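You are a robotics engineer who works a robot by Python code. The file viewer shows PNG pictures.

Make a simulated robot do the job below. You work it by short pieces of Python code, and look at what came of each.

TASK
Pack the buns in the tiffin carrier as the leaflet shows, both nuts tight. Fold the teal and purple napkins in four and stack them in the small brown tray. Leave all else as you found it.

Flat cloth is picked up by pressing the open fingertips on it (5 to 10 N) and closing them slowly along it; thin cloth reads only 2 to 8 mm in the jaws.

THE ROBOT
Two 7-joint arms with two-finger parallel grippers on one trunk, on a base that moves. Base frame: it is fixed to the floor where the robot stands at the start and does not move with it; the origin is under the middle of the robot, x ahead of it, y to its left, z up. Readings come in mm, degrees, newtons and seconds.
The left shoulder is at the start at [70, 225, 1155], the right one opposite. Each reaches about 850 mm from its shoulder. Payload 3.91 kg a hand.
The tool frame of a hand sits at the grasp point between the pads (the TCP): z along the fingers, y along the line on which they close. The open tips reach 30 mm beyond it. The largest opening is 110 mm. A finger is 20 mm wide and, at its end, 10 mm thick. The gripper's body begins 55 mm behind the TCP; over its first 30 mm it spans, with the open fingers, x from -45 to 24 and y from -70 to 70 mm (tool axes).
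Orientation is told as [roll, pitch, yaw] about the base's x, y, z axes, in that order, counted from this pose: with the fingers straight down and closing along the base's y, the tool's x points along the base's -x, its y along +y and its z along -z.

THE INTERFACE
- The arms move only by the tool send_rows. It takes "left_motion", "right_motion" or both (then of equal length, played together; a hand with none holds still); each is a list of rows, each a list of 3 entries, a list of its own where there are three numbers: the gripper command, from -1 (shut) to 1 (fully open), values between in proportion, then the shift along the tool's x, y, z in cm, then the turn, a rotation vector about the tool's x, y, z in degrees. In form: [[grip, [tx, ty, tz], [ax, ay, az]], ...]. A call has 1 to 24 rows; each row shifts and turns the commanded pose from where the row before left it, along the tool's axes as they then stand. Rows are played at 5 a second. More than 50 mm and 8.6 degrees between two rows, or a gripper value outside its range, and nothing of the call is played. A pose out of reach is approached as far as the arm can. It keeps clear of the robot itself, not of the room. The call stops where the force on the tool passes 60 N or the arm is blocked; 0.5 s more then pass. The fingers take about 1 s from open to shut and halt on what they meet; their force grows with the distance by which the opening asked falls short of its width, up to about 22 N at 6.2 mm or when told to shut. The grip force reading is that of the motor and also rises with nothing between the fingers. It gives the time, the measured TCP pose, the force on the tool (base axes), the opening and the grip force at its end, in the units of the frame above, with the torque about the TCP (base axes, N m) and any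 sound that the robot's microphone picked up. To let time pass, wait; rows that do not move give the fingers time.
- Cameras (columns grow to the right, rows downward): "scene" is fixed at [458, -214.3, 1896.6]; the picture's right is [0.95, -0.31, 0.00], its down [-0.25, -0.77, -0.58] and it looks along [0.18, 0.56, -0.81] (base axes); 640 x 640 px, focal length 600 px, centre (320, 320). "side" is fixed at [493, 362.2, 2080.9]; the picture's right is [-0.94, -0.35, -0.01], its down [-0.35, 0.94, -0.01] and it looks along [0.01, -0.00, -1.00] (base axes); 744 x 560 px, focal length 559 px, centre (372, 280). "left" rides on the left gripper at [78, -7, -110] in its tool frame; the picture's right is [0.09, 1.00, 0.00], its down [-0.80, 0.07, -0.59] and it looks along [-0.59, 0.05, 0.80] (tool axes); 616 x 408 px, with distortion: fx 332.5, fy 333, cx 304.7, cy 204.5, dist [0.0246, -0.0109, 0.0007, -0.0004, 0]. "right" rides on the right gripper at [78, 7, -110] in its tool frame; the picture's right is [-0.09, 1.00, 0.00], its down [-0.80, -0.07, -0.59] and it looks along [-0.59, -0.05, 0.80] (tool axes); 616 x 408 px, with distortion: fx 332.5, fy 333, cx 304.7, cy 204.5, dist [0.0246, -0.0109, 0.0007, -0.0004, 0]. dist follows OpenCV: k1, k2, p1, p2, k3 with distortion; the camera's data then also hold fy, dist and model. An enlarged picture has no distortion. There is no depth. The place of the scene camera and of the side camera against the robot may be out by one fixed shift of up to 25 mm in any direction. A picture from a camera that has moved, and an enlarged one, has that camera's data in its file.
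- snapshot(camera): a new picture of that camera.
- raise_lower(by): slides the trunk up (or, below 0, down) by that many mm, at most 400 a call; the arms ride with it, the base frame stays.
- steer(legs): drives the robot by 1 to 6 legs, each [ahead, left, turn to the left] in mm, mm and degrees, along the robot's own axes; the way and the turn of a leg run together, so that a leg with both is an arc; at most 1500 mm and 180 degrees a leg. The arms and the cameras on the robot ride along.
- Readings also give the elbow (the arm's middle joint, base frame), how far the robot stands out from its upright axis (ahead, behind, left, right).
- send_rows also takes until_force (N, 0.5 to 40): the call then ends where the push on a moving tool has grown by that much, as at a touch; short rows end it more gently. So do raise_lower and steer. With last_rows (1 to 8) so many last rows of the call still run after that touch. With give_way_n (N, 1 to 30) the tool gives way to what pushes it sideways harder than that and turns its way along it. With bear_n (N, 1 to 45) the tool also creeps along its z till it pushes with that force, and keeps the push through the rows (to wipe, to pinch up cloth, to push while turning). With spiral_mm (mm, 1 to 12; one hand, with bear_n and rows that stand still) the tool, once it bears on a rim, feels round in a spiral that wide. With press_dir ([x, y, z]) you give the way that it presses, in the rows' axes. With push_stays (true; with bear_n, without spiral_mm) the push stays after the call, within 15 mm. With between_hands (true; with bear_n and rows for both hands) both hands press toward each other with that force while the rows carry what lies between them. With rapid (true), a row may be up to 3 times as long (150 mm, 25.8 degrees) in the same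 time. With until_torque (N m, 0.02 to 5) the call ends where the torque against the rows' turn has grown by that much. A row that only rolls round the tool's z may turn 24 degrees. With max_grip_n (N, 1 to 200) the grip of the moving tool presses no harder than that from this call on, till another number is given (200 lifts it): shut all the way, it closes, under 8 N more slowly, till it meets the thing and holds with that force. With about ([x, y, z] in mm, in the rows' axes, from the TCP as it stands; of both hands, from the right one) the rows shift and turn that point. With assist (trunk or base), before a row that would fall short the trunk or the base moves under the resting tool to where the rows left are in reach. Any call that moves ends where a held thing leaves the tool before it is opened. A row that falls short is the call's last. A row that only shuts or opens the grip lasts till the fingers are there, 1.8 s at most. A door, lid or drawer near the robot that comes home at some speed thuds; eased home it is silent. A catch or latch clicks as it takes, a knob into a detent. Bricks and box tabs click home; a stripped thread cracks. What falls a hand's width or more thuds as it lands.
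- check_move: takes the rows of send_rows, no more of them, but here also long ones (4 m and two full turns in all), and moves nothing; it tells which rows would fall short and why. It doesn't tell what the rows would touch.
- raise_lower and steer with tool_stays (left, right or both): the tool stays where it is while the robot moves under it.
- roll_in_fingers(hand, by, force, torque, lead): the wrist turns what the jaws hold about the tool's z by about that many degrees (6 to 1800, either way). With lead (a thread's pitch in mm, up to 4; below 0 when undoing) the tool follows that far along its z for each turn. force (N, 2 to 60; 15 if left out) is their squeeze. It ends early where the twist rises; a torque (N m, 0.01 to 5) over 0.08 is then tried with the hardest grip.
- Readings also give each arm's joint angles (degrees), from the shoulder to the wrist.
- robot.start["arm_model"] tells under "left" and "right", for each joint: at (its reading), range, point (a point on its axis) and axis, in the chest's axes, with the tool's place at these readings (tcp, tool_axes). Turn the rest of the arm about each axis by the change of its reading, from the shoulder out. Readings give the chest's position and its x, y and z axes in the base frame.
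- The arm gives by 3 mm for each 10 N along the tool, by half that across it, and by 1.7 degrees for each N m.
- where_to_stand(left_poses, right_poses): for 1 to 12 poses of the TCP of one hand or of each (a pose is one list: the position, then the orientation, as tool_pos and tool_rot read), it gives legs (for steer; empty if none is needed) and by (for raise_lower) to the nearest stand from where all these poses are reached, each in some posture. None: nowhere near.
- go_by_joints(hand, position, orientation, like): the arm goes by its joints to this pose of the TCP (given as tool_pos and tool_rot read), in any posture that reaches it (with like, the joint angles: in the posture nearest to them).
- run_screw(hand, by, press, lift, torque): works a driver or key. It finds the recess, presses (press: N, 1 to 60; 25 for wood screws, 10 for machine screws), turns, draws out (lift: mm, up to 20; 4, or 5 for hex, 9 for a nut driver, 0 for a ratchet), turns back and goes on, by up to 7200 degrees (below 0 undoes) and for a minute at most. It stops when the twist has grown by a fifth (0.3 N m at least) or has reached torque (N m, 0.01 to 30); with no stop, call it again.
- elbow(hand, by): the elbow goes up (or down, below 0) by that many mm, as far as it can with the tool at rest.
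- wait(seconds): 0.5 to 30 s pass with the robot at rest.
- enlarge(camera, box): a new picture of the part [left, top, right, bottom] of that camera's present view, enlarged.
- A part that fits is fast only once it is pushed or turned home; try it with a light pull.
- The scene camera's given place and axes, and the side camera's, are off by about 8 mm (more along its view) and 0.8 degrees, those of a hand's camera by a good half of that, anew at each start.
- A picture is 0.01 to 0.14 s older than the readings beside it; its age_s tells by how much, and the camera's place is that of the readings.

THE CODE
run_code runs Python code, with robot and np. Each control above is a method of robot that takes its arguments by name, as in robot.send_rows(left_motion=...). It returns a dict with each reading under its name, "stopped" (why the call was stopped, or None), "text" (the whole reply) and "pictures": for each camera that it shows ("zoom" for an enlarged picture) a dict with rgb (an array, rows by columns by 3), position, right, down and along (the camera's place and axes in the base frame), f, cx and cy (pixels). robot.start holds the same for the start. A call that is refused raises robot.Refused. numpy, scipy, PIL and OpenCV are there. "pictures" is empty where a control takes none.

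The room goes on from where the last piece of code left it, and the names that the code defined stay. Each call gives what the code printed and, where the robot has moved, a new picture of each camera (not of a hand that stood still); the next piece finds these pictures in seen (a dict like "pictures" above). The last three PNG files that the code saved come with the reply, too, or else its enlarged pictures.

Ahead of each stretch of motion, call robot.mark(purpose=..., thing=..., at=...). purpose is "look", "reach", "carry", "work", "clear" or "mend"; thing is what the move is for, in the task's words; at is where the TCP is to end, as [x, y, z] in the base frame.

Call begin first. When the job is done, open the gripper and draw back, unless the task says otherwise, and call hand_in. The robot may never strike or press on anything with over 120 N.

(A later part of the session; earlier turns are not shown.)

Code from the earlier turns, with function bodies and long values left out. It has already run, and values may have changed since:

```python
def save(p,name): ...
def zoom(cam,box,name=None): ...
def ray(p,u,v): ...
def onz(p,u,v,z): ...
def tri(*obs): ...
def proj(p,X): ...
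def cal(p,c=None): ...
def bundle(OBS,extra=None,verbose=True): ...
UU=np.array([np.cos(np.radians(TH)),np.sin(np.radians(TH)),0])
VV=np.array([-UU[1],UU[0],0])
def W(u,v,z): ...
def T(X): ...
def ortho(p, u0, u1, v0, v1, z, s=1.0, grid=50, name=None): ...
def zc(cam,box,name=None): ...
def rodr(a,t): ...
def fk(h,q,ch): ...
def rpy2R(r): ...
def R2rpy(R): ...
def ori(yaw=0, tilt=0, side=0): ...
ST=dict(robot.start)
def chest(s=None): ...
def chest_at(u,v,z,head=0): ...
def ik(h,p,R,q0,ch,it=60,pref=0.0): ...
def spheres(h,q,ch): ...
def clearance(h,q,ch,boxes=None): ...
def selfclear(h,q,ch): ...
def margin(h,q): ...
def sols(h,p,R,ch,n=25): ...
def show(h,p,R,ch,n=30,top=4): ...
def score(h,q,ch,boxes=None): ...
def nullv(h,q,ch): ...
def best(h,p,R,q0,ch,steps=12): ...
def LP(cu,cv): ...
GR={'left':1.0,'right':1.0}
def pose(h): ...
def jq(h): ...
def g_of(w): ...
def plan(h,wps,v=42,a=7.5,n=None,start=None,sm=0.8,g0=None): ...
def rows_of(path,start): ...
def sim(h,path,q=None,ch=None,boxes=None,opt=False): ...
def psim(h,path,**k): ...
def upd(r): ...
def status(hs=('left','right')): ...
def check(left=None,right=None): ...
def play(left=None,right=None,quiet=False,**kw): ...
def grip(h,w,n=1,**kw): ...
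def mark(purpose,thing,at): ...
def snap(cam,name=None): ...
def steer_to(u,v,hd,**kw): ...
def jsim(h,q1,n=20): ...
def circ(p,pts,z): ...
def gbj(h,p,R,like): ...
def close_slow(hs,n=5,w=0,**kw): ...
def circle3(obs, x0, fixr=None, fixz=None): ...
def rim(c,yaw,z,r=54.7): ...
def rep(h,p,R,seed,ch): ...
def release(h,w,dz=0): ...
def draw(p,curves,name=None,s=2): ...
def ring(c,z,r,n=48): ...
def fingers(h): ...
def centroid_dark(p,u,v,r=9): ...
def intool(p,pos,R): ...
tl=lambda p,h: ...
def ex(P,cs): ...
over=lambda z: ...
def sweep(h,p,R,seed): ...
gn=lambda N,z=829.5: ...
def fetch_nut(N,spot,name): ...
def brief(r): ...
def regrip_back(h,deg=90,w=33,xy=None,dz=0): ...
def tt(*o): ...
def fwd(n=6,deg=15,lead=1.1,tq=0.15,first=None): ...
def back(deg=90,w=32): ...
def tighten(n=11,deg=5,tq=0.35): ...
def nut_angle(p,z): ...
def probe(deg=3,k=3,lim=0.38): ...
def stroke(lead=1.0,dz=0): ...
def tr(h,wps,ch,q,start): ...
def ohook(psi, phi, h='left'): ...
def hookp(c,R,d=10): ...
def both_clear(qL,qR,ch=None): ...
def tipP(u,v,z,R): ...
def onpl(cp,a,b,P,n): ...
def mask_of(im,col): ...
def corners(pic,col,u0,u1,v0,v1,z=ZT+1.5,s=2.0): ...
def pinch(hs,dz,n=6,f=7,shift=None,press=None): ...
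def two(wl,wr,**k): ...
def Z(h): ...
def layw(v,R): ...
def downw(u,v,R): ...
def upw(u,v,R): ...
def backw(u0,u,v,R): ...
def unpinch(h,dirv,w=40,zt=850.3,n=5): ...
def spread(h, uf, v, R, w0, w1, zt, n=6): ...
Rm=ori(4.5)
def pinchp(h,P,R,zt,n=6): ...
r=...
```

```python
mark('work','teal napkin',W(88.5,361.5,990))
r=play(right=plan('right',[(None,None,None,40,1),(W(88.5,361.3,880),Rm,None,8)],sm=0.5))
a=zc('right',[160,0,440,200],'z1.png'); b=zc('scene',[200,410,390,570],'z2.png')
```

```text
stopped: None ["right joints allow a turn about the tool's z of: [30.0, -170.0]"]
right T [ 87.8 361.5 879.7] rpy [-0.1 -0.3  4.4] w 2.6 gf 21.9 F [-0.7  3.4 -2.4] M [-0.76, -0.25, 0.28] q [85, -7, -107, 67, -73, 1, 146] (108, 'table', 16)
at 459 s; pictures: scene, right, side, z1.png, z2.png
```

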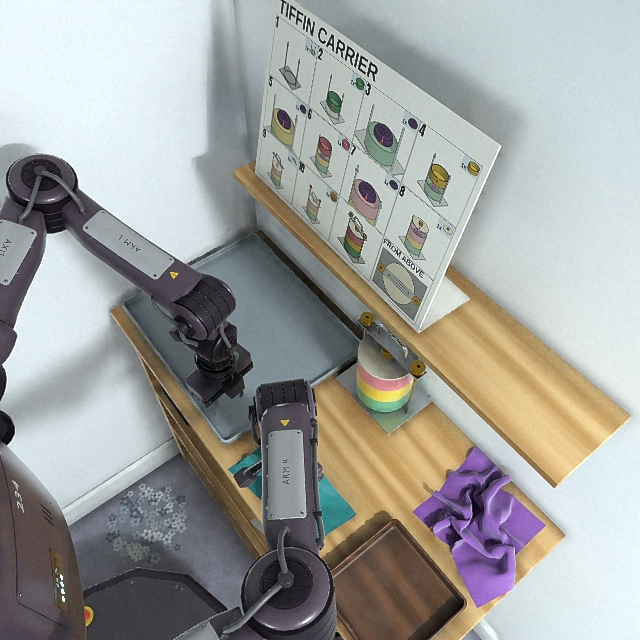

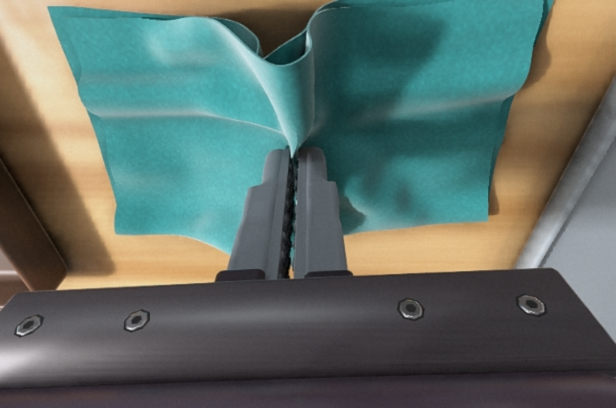

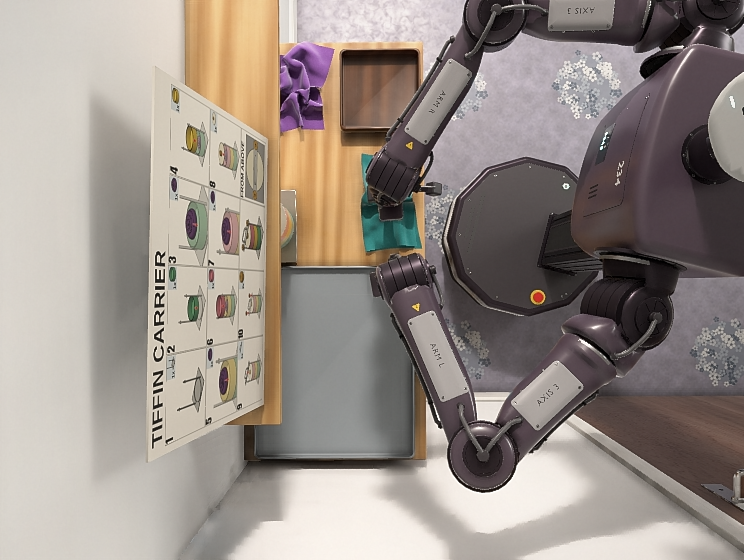

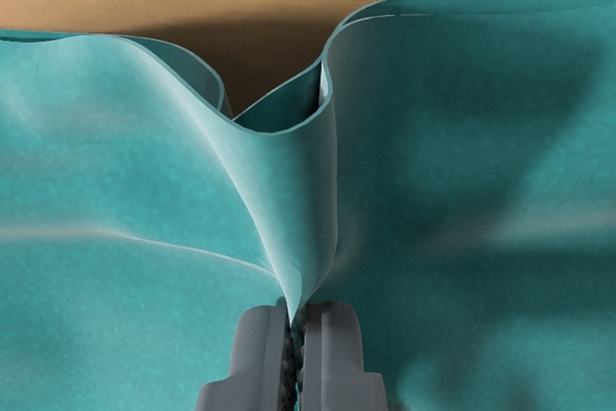

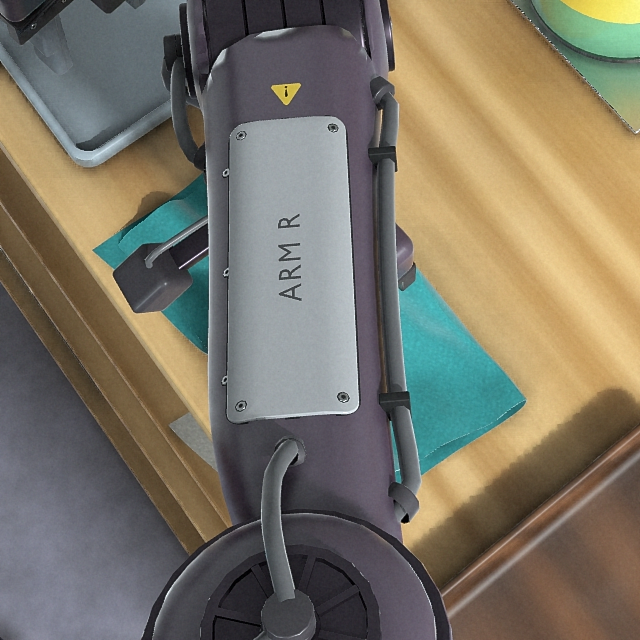

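```python
r=play(right=plan('right',[(W(88.5,361.3,925),Rm,None,12)],sm=0.5))
a=zc('right',[160,0,440,200],'z1.png')
```

```text
stopped: None ["right joints allow a turn about the tool's z of: [30.0, -160.0]"]
right T [ 89.2 361.3 925.3] rpy [0.  0.1 4.8] w 2.6 gf 21.6 F [-0.1  2.7 -2.4] M [-0.71, -0.08, 0.13] q [94, -7, -110, 72, -72, 10, 151] (123, 'shelf', 12)
at 461 s; pictures: scene, right, side, z1.png
```

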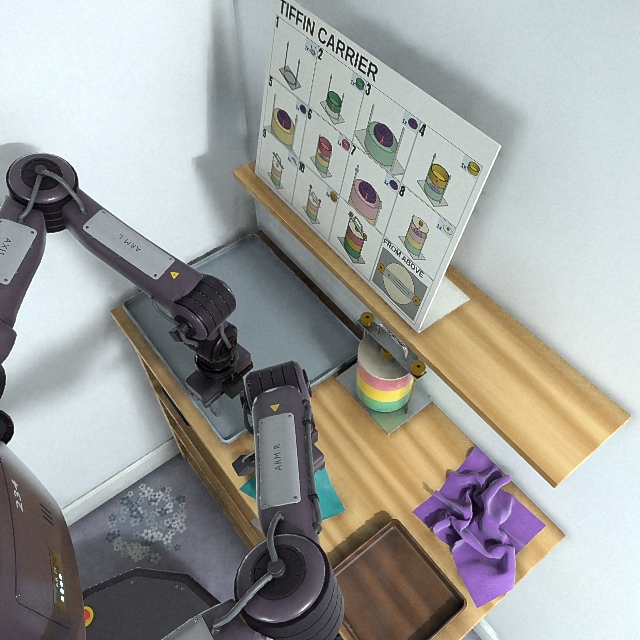

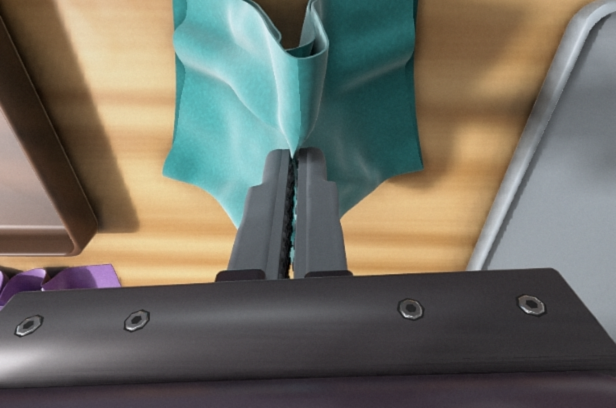

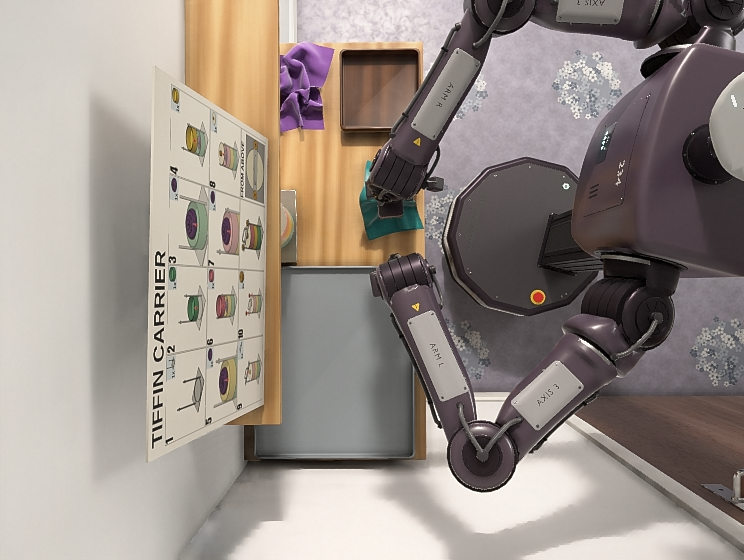

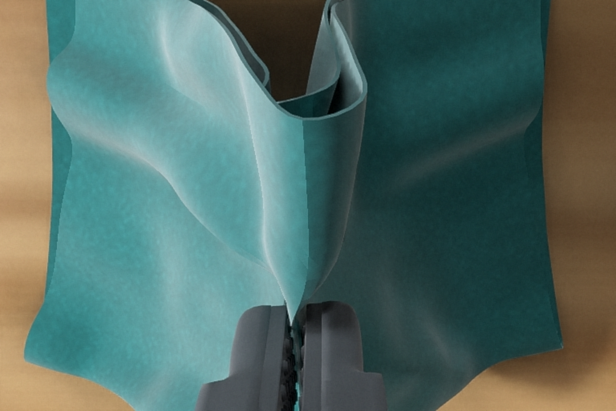

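```python
r=play(right=plan('right',[(W(95,350,992),ori(0),None,18)],sm=0.6))
s2=zc('side',[325,35,435,145]); s1=zc('scene',[295,505,480,640])
a=ortho(s2,-10,215,0,225,842,3,grid=25); b=ortho(s1,-10,215,0,225,842,3,grid=25); save(np.hstack([a,b]),'o1.png')
a=zc('right',[160,0,440,200],'z1.png')
```

```text
stopped: None ["right joints allow a turn about the tool's z of: [20.0, -180.0]"]
right T [ 94.7 350.4 991.7] rpy [-0.1  0.2 -0. ] w 2.6 gf 22.3 F [-0.5  2.6 -2.5] M [-0.66, -0.18, 0.26] q [104, -5, -109, 76, -74, 18, 157] (119, 'shelf', 13)
at 463 s; pictures: scene, right, side, o1.png, z1.png
```

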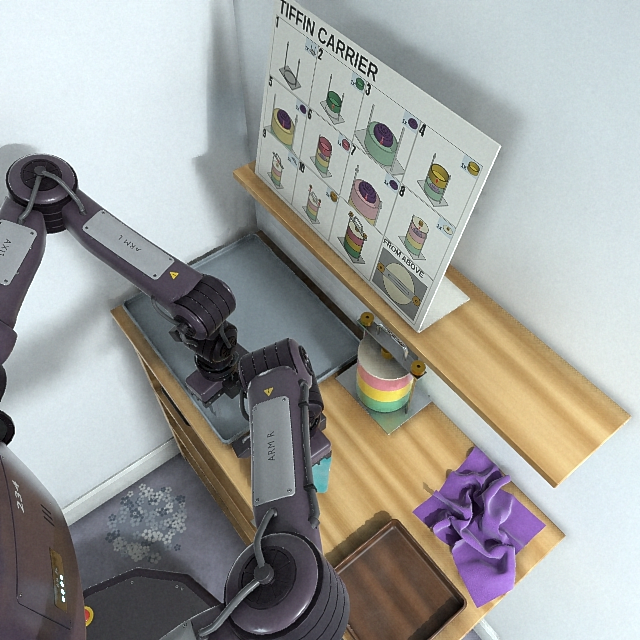

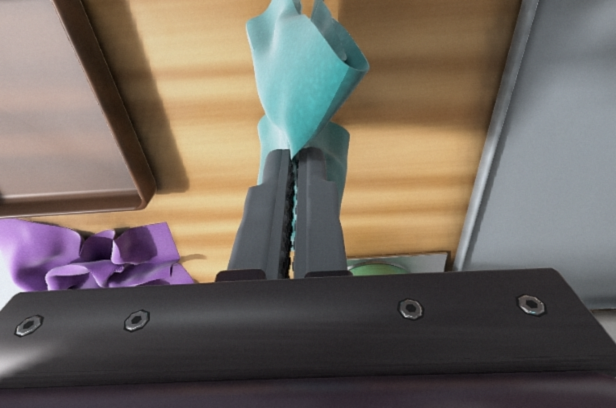

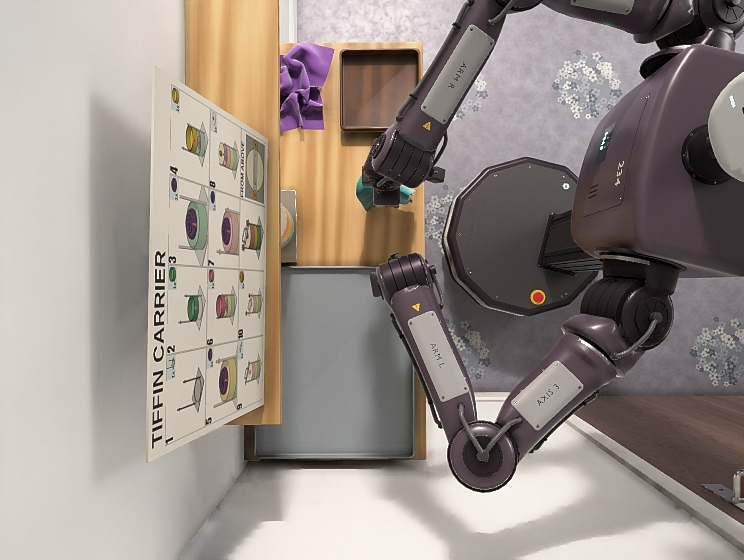

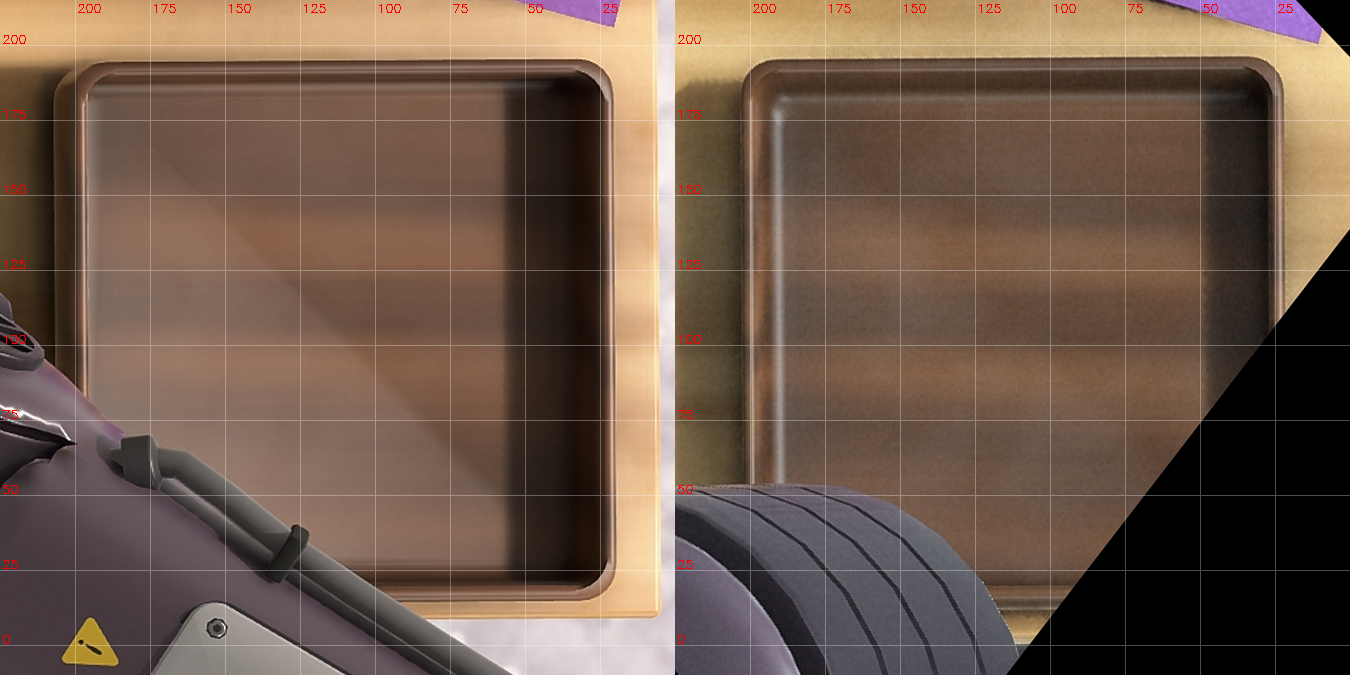

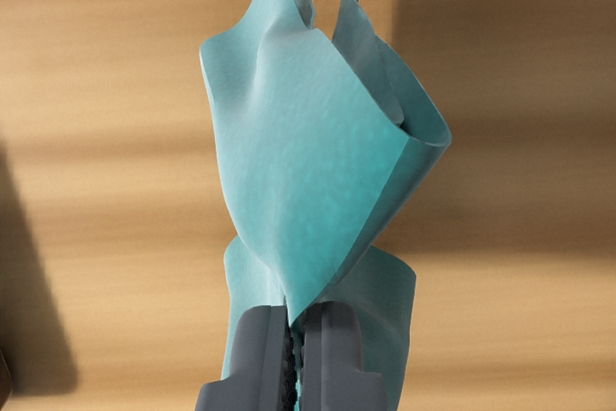

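```python
Rt=ori(0,0,-33)
pr=plan('right',[(tipP(104,225,952,ori(0,0,-10)),ori(0,0,-10),None,28),(tipP(104,160,932,ori(0,0,-20)),ori(0,0,-20),None,20),(tipP(104,68,848,Rt),Rt,None,15)])
psim('right',pr); check(right=pr)
mark('carry','teal napkin',tipP(104,62,836,Rt))
r=play(right=pr)
s2=zc('side',[325,35,435,145],'z1.png'); s1=zc('scene',[295,495,480,640],'z2.png')
```

```text
right 20 {'q': [87, 36, -120, 64, -49, 43, 112], 'clear': (69, 'table', 17, 19), 'margin': 11, 'err': np.float64(0.4)}
every row is in reach
stopped: None ["right joints allow a turn about the tool's z of: [80.0, -300.0]"]
right T [104.3  50.7 873.2] rpy [32.7 -0.4  0.2] w 2.6 gf 22.1 F [-1.5  2.4 -0.3] M [-0.44, -0.2, 0.23] q [88, 38, -119, 66, -50, 41, 112] (71, 'table', 17)
at 468 s; pictures: scene, right, side, z1.png, z2.png
```

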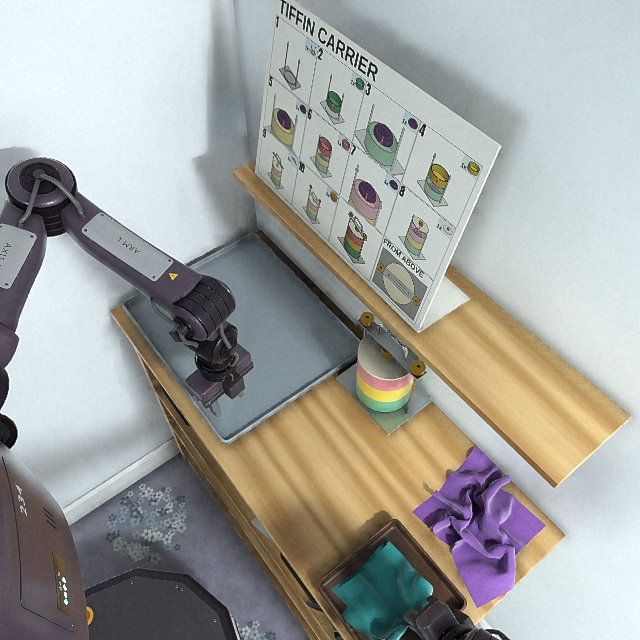

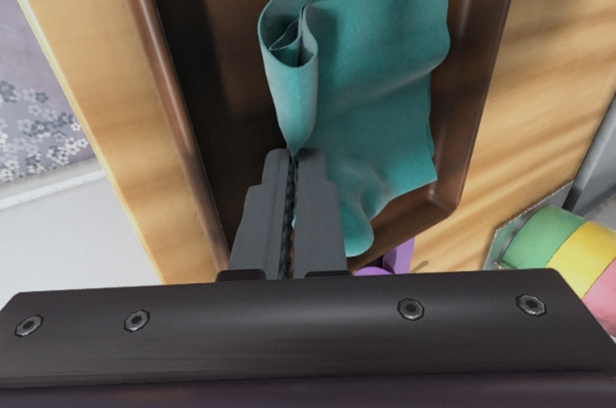

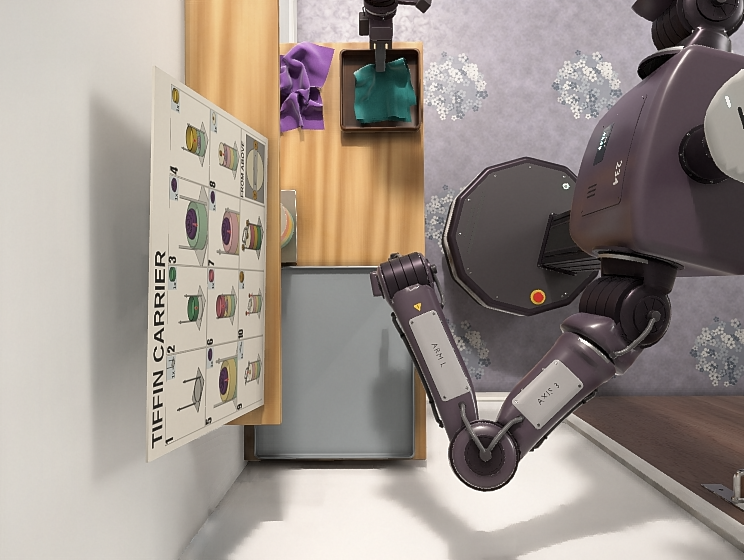

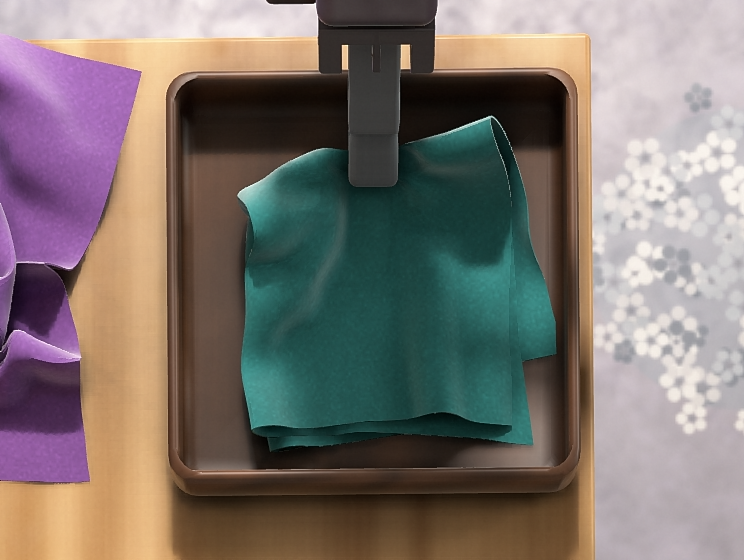

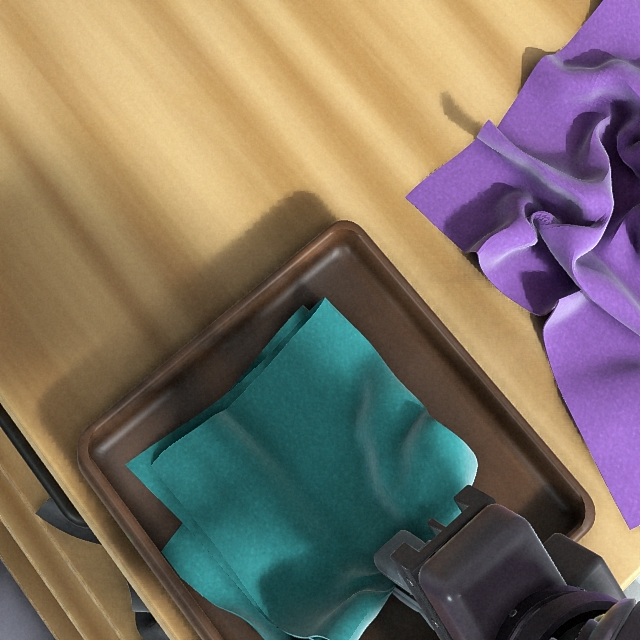

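```python
s2=zc('side',[378,52,428,130],'z1.png'); s1=zc('scene',[320,570,400,640],'z2.png'); a=zc('right',[230,0,380,120],'z3.png')
```

```text
at 468 s; pictures: z1.png, z2.png, z3.png
```

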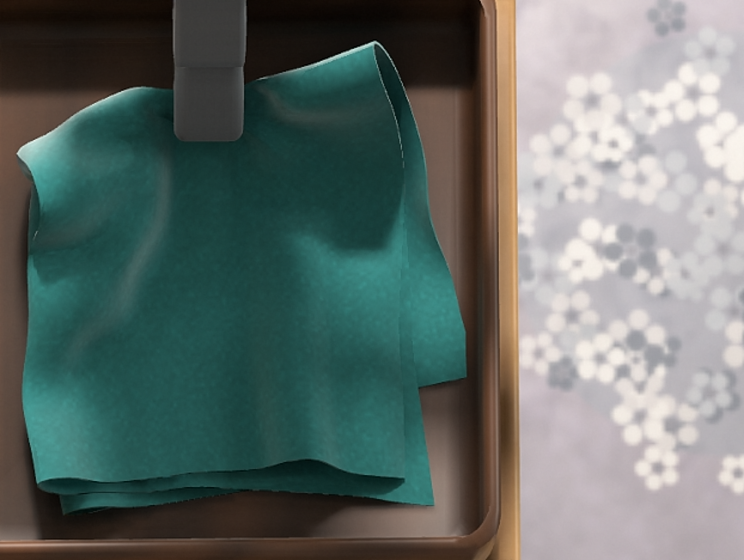

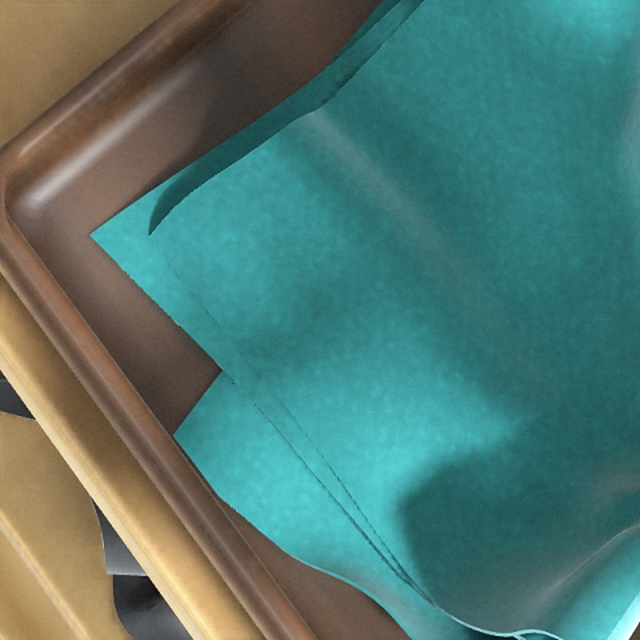

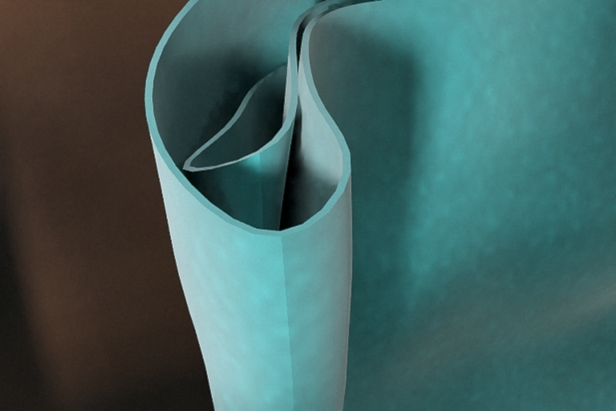

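```python
print('low corner',tt((s2,466,378),(s1,173,436)))
print('L2 corner',tt((s2,433,503),(s1,90,235)))
print('L1 corner',tt((s2,404,482),(s1,150,234)))
print('cross',tt((s2,419,387),(s1,220,372)))
a=ortho(s2,10,70,90,195,825,9,grid=10,name='o1.png')
ch=chest()
for yaw,tilt in ((-90,0),(-90,15),(-90,25),(-100,20)):
    R=ori(yaw,tilt)
    s,sc,e=tr('left',[(W(30,330,960),R,None),(tipP(12,140,870,R),R,None),(tipP(12,140,826,R),R,None)],ch,jq('left'),pose('left')); print(yaw,tilt,s['q'],s['clear'],s['margin'],s['err'],sc,both_clear(s['qs'][-1],jq('right')))
```

```text
low corner (array([ 23. , 139.7, 822.1]), [0.0, 0.0])
L2 corner (array([ 33.3, 179.9, 824. ]), [0.3, 0.3])
L1 corner (array([ 43. , 172.7, 823.2]), [0.3, 0.3])
cross (array([ 38. , 143. , 823.7]), [0.0, 0.0])
-90 0 [88, -20, -117, 58, -66, 11, 96] (83, 'table', 16, 12) 3 0.3 134 38
-90 15 [86, -3, -113, 78, -52, -1, 96] (83, 'table', 16, 12) 13 0.2 159 62
-90 25 [83, 6, -112, 86, -41, -7, 92] (79, 'table', 16, 12) 13 0.2 168 79
-100 20 [85, 1, -113, 80, -47, 1, 84] (82, 'table', 16, 12) 13 0.2 166 62
at 468 s; pictures: o1.png
```

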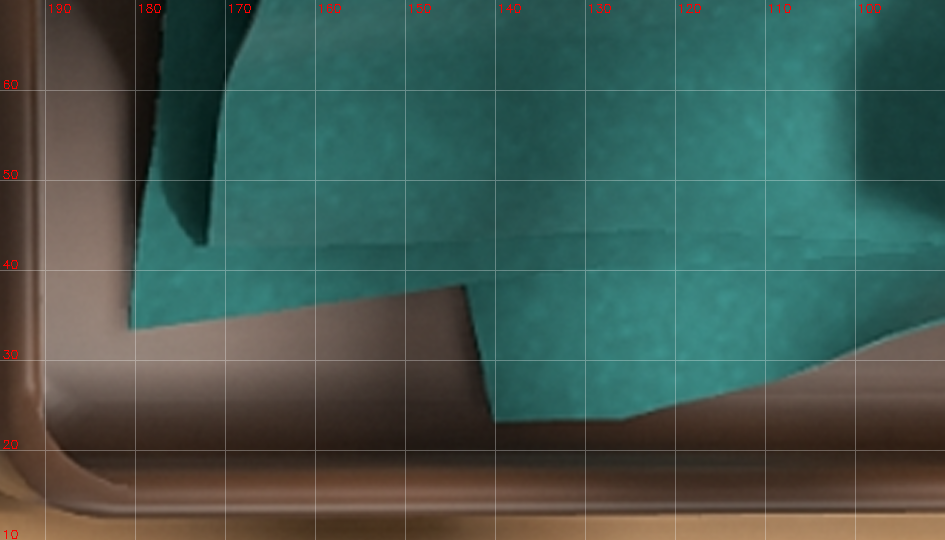

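```python
Rq=ori(-90,10)
pr=plan('right',[(tipP(104,66,837,Rt),Rt,None,5)],sm=0.5)
pl=plan('left',[(W(20,260,930),Rq,None),(tipP(3.2,128,872,Rq),Rq,None,30),(tipP(3.2,128,850,Rq),Rq,None,14)])
sl=psim('left',pl); print(both_clear(sl['qs'][-1],jq('right'))); check(left=pl,right=pr)
mark('mend','teal napkin lower corner',tipP(3.2,128,826,Rq))
r=play(left=pl,right=pr)
pL=snap('left'); 
P=[W(u,v,822.5) for u,v in ((25.5,118),(25.5,138),(35.5,138),(35.5,118))]
a=zc('left',[250,40,450,200]); draw(a,[np.array(P)],'z1.png')
```

```text
left 15 {'q': [89, -10, -111, 73, -59, 4, 99], 'clear': (108, 'table', 16, 14), 'margin': 13, 'err': np.float64(0.3)}
46
every row is in reach
stopped: None ["left joints allow a turn about the tool's z of: [110.0, -90.0]", "right joints allow a turn about the tool's z of: [80.0, -300.0]"]
left T [  4.7 133.7 879.3] rpy [  0.   -9.7 -89.7] w 44.6 gf 0.1 F [ 4.4 -0.2 -0.5] M [0.18, 0.41, 0.0] q [89, -9, -111, 74, -60, 3, 99] (110, 'table', 16)
right T [104.4  49.5 861.9] rpy [33.1  0.1 -0.2] w 2.6 gf 22.0 F [-1.   2.7 -0.2] M [-0.76, -0.35, 0.28] q [87, 37, -119, 64, -49, 42, 112] (60, 'table', 17)
at 472 s; pictures: scene, right, left, side, z1.png
```

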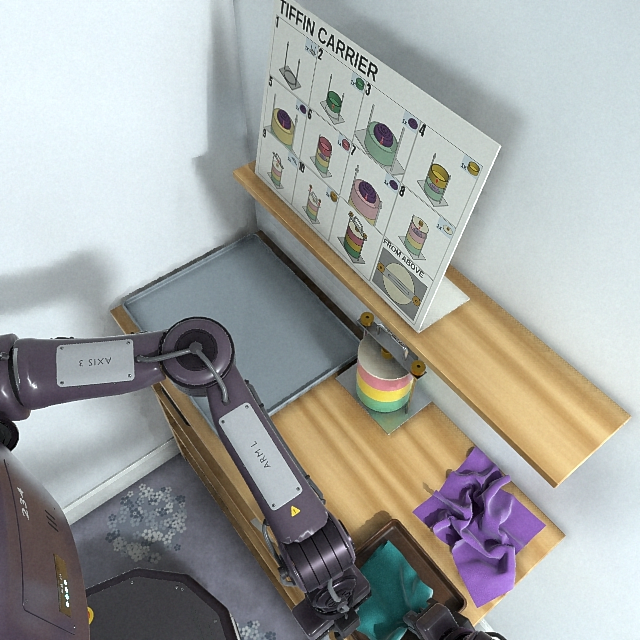

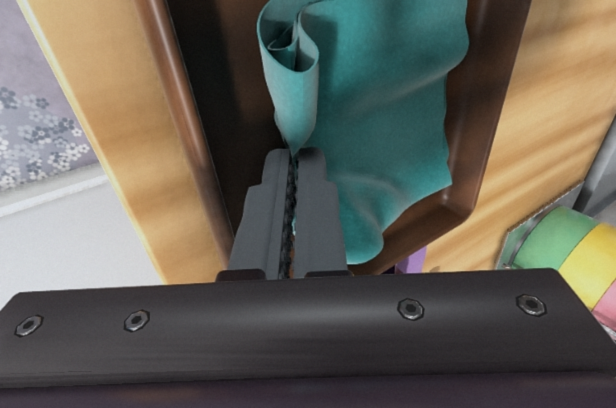

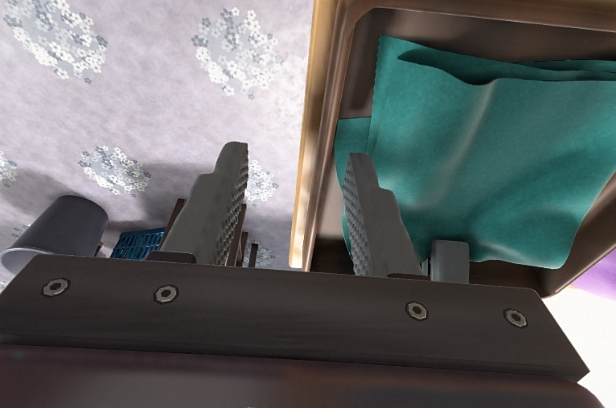

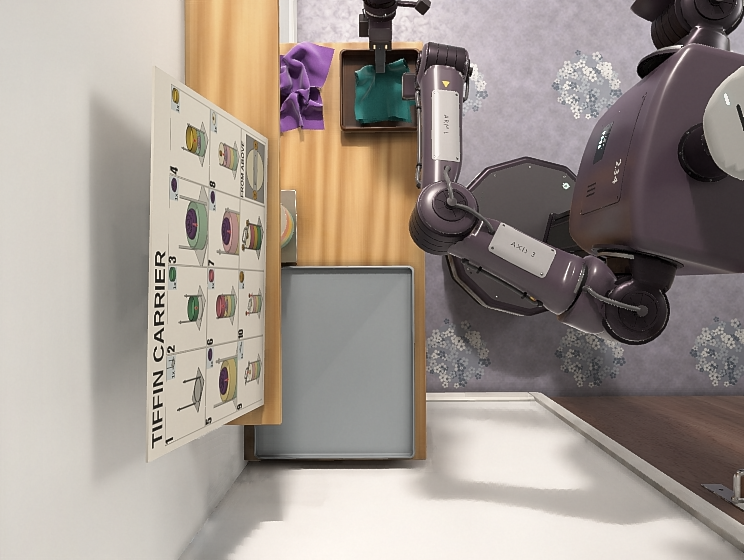

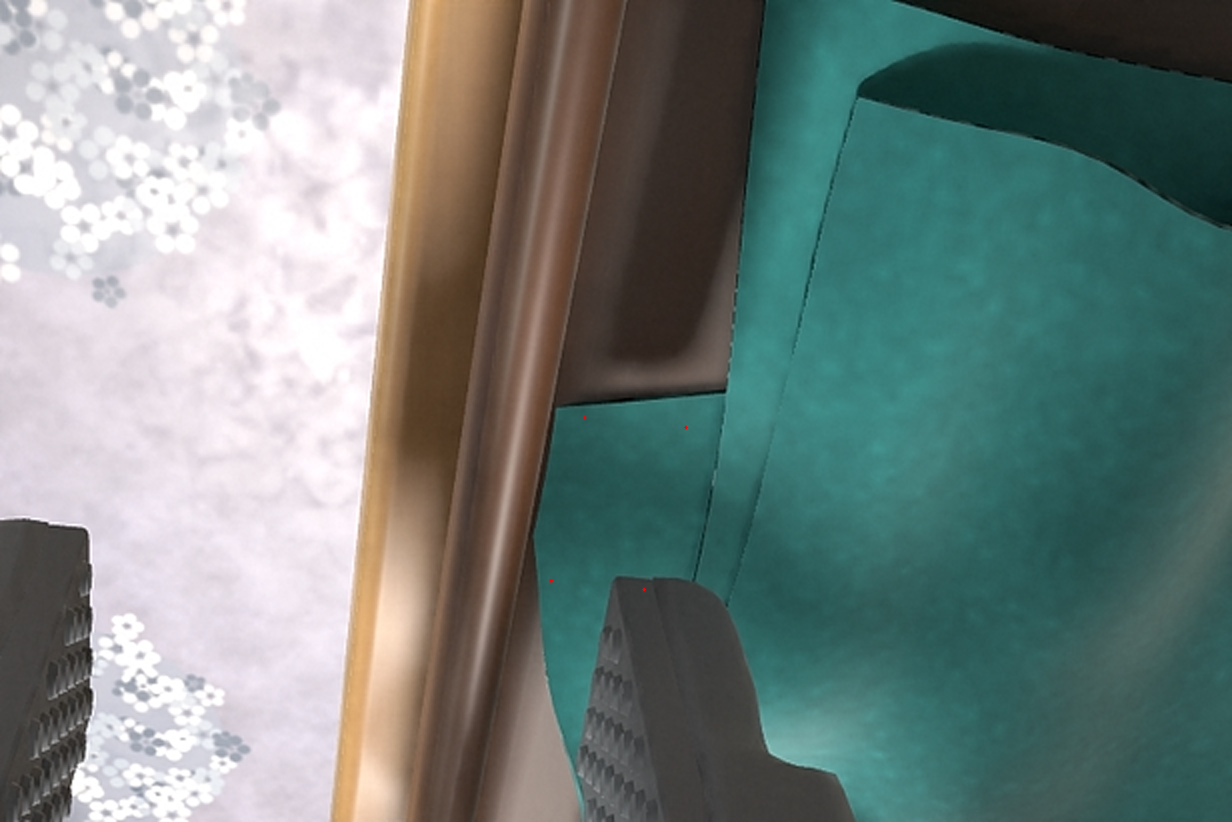

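```python
r=play(left=plan('left',[(tipP(3.7,127,831,Rq),Rq,None,10)],sm=0.5),quiet=True)
r=play(left=plan('left',[(tipP(3.7,127,822,Rq),Rq,None,2)],sm=0),until_force=5)
p,R=pose('left'); print('tip',T(p+R[:,2]*30))
```

```text
stopped: stopped in row 3 (left hand): the force on the tool changed by as much as was asked; the commanded pose now lies on the row's line, as far along as the tool got ["left joints allow a turn about the tool's z of: [110.0, -100.0]", "stopped in row 3 (left hand): the force on the tool changed by as much as was asked; the commanded pose now lies on the row's line, as far along as the tool got"]
left T [  3.5 132.1 857.7] rpy [  0.  -10.2 -90.3] w 44.6 gf 0.1 F [ 1.1 -0.1  1.2] M [0.13, 0.22, -0.02] q [87, -10, -112, 72, -58, 2, 98] (88, 'table', 16)
tip [  3.5 126.8 828.2]
at 475 s; pictures: scene, left, side
```

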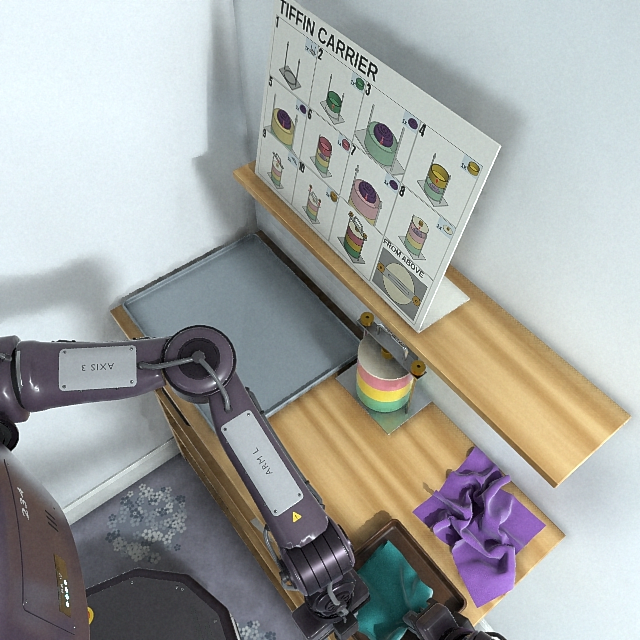

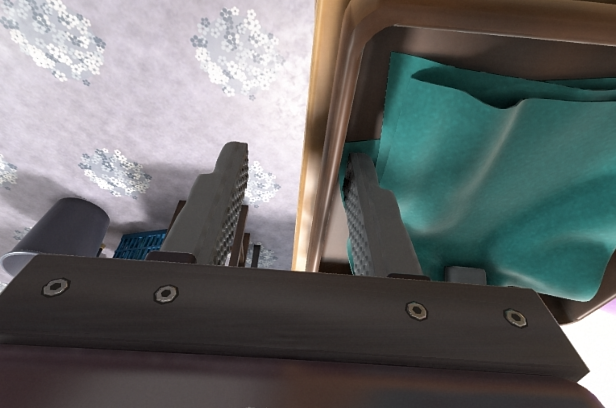

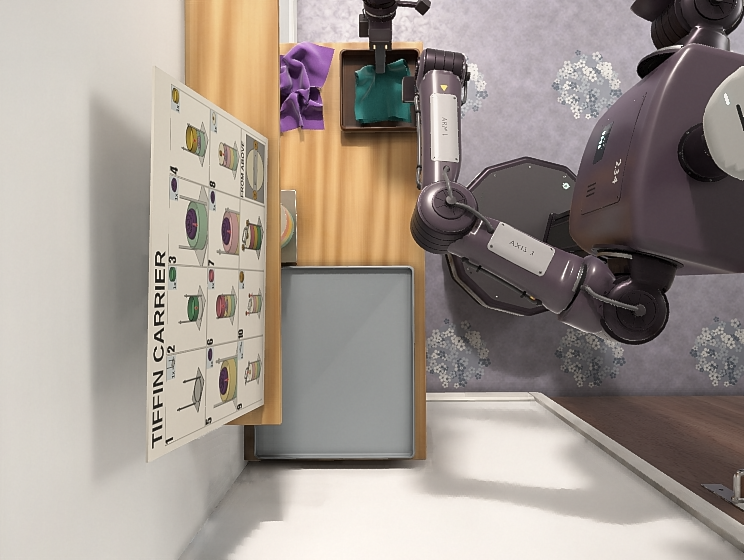

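```python
p0,R=pose('left')
r=play(left=[(p0+[0,0,-1.5],R,GR['left'])]*2,quiet=True); p1,_=pose('left'); give=p1[2]-(p0[2]-1.5); print('give',give,ST['left_ft_force'])
dz=0 if give>0.7 else -1.6
r=play(left=plan('left',[(p1+[0,0,dz],R,None,2,1),(p1+[0,0,dz]+VV*34+UU*0.5,R,None,7)],sm=0.5))
a=zc('left',[250,0,616,300],'z1.png'); b=zc('right',[200,0,480,200],'z2.png'); s2=zc('side',[335,40,435,140],'z3.png')
```

```text
give 1.1999999999999318 [2.1, -0.9, 3.4]
stopped: None ["left joints allow a turn about the tool's z of: [140.0, -90.0]"]
left T [  4.  166.6 856.3] rpy [  0.1 -10.3 -90.3] w 44.6 gf 0.1 F [ 2.7 -2.7  4. ] M [0.42, 0.25, -0.08] q [87, -3, -112, 80, -58, -1, 98] (86, 'table', 16)
at 477 s; pictures: scene, left, side, z1.png, z2.png, z3.png
```

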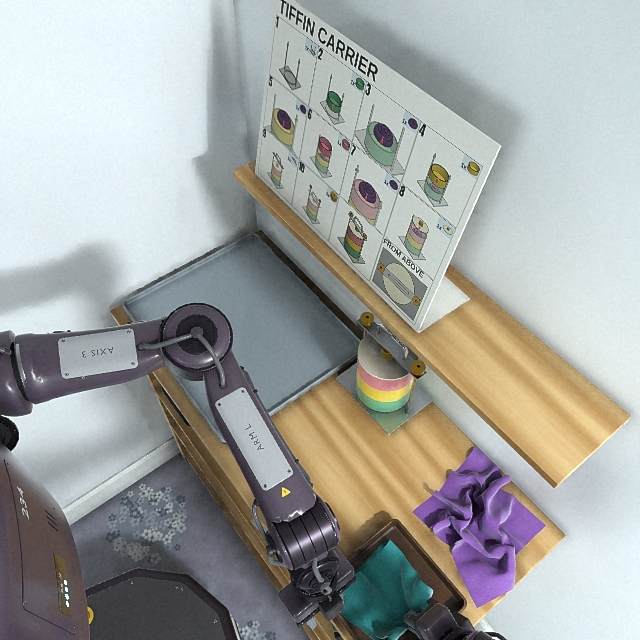

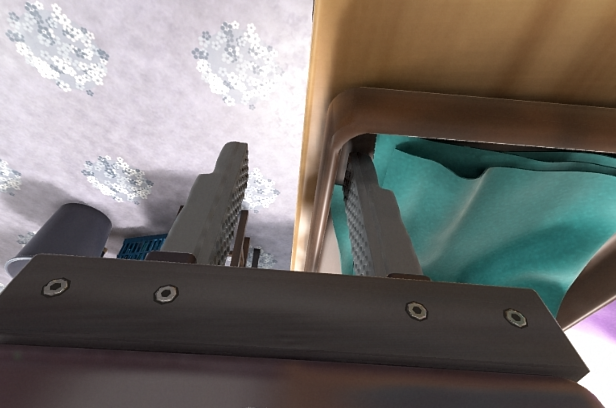

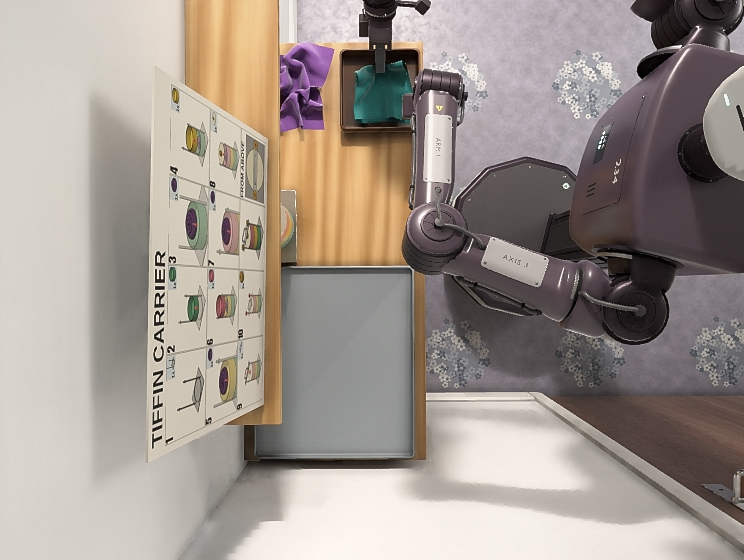

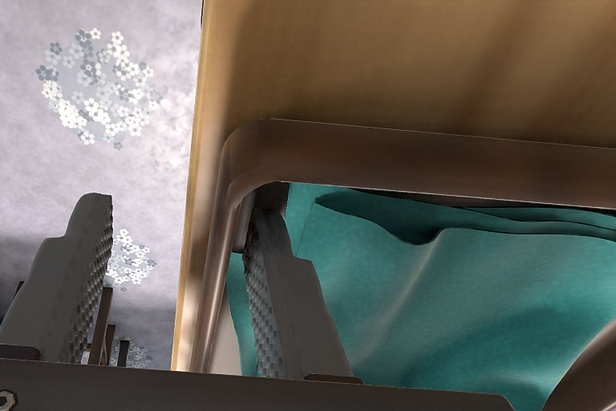

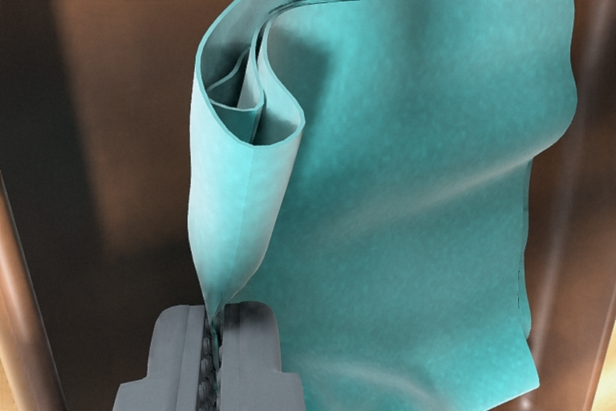

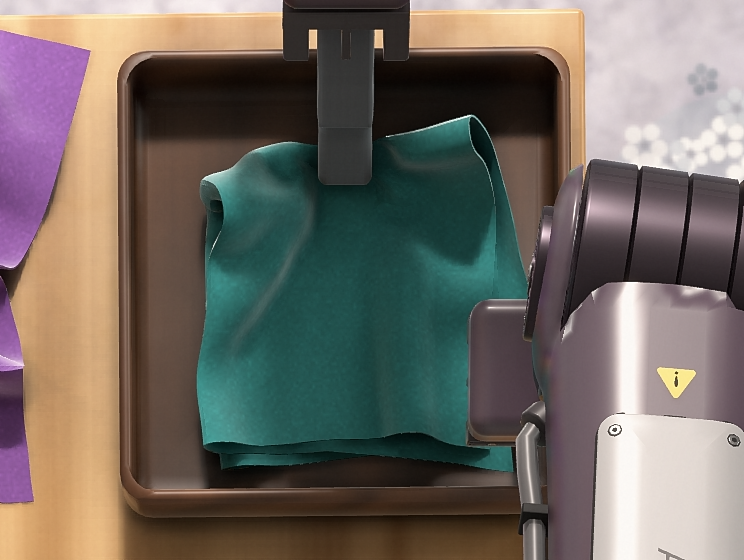

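```python
pL=zc('left',[300,110,420,290],'z1.png'); a=ortho(pL,10,70,90,195,824,9,grid=10,name='o1.png')
s1=zc('scene',[320,560,400,640],'z2.png')
```

```text
at 477 s; pictures: z1.png, o1.png, z2.png
```

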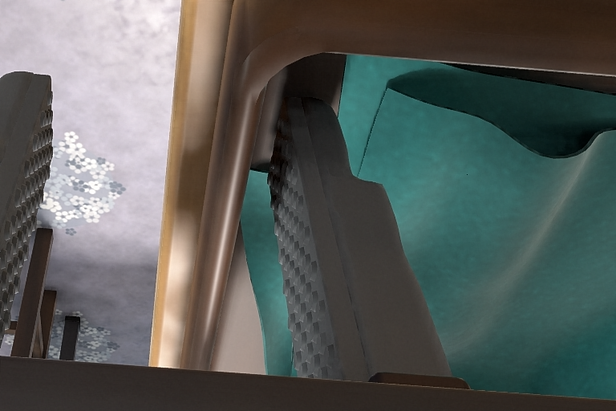

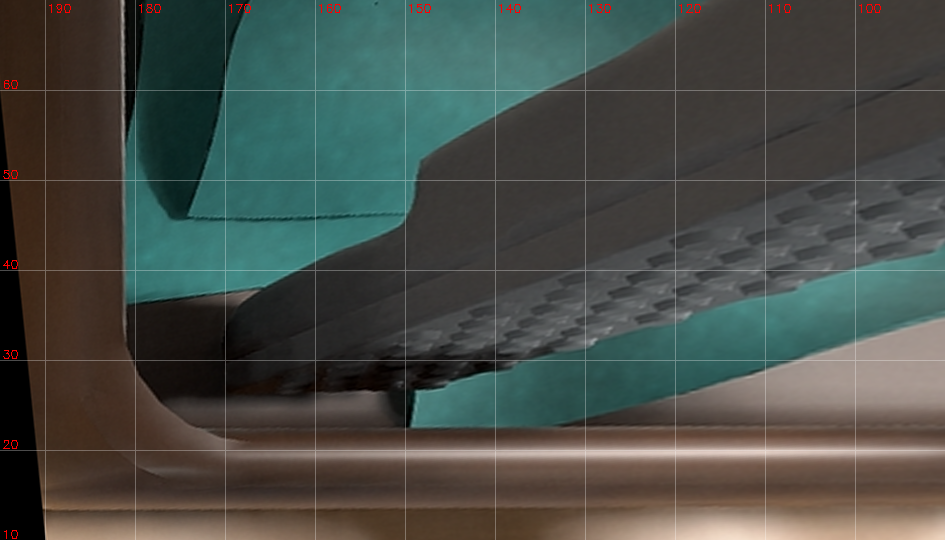

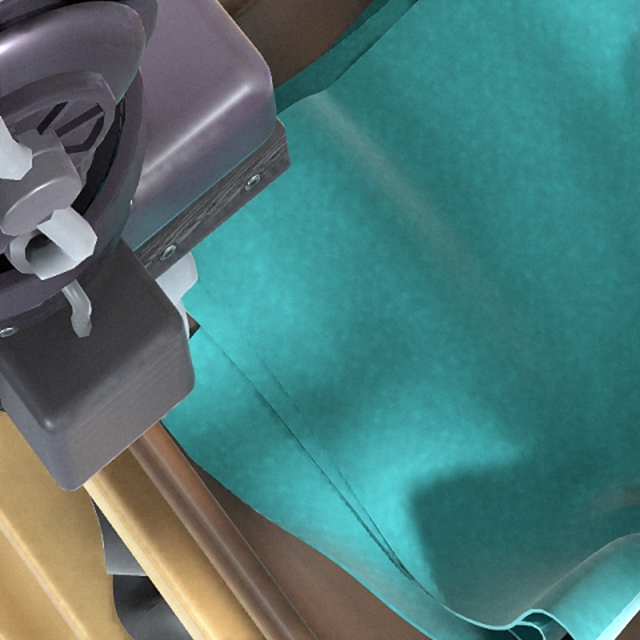

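```python
Rq=ori(-90,4)
pl=plan('left',[(tipP(4.5,160,836,Rq),Rq,None,10),(tipP(7,124,836,Rq),Rq,None,16)],sm=0.4)
s=psim('left',pl); print(both_clear(s['qs'][-1],jq('right')))
r=play(left=pl,quiet=True)
pl=plan('left',[(tipP(7,124,825.4,Rq),Rq,None,5),(None,None,None,5,1.5),(tipP(13,152,825.4,Rq),Rq,None,5)],sm=0.4)
r=play(left=pl)
pL=zc('left',[300,90,460,290],'z1.png'); a=ortho(pL,10,70,90,195,824,9,grid=10,name='o1.png'); s2=zc('side',[335,40,435,140],'z3.png')
```

```text
left 5 {'q': [87, -17, -113, 62, -65, 8, 96], 'clear': (88, 'table', 16, 0), 'margin': 6, 'err': np.float64(0.2)}
33
stopped: None ["left joints allow a turn about the tool's z of: [100.0, -90.0]"]
left T [ 12.5 152.8 856.7] rpy [  0.3  -4.3 -90.1] w 44.8 gf 0.4 F [ 2.9 -3.8  3.5] M [0.09, 0.16, -0.25] q [87, -12, -113, 69, -63, 5, 97] (86, 'table', 16)
at 481 s; pictures: scene, left, side, z1.png, o1.png, z3.png
```

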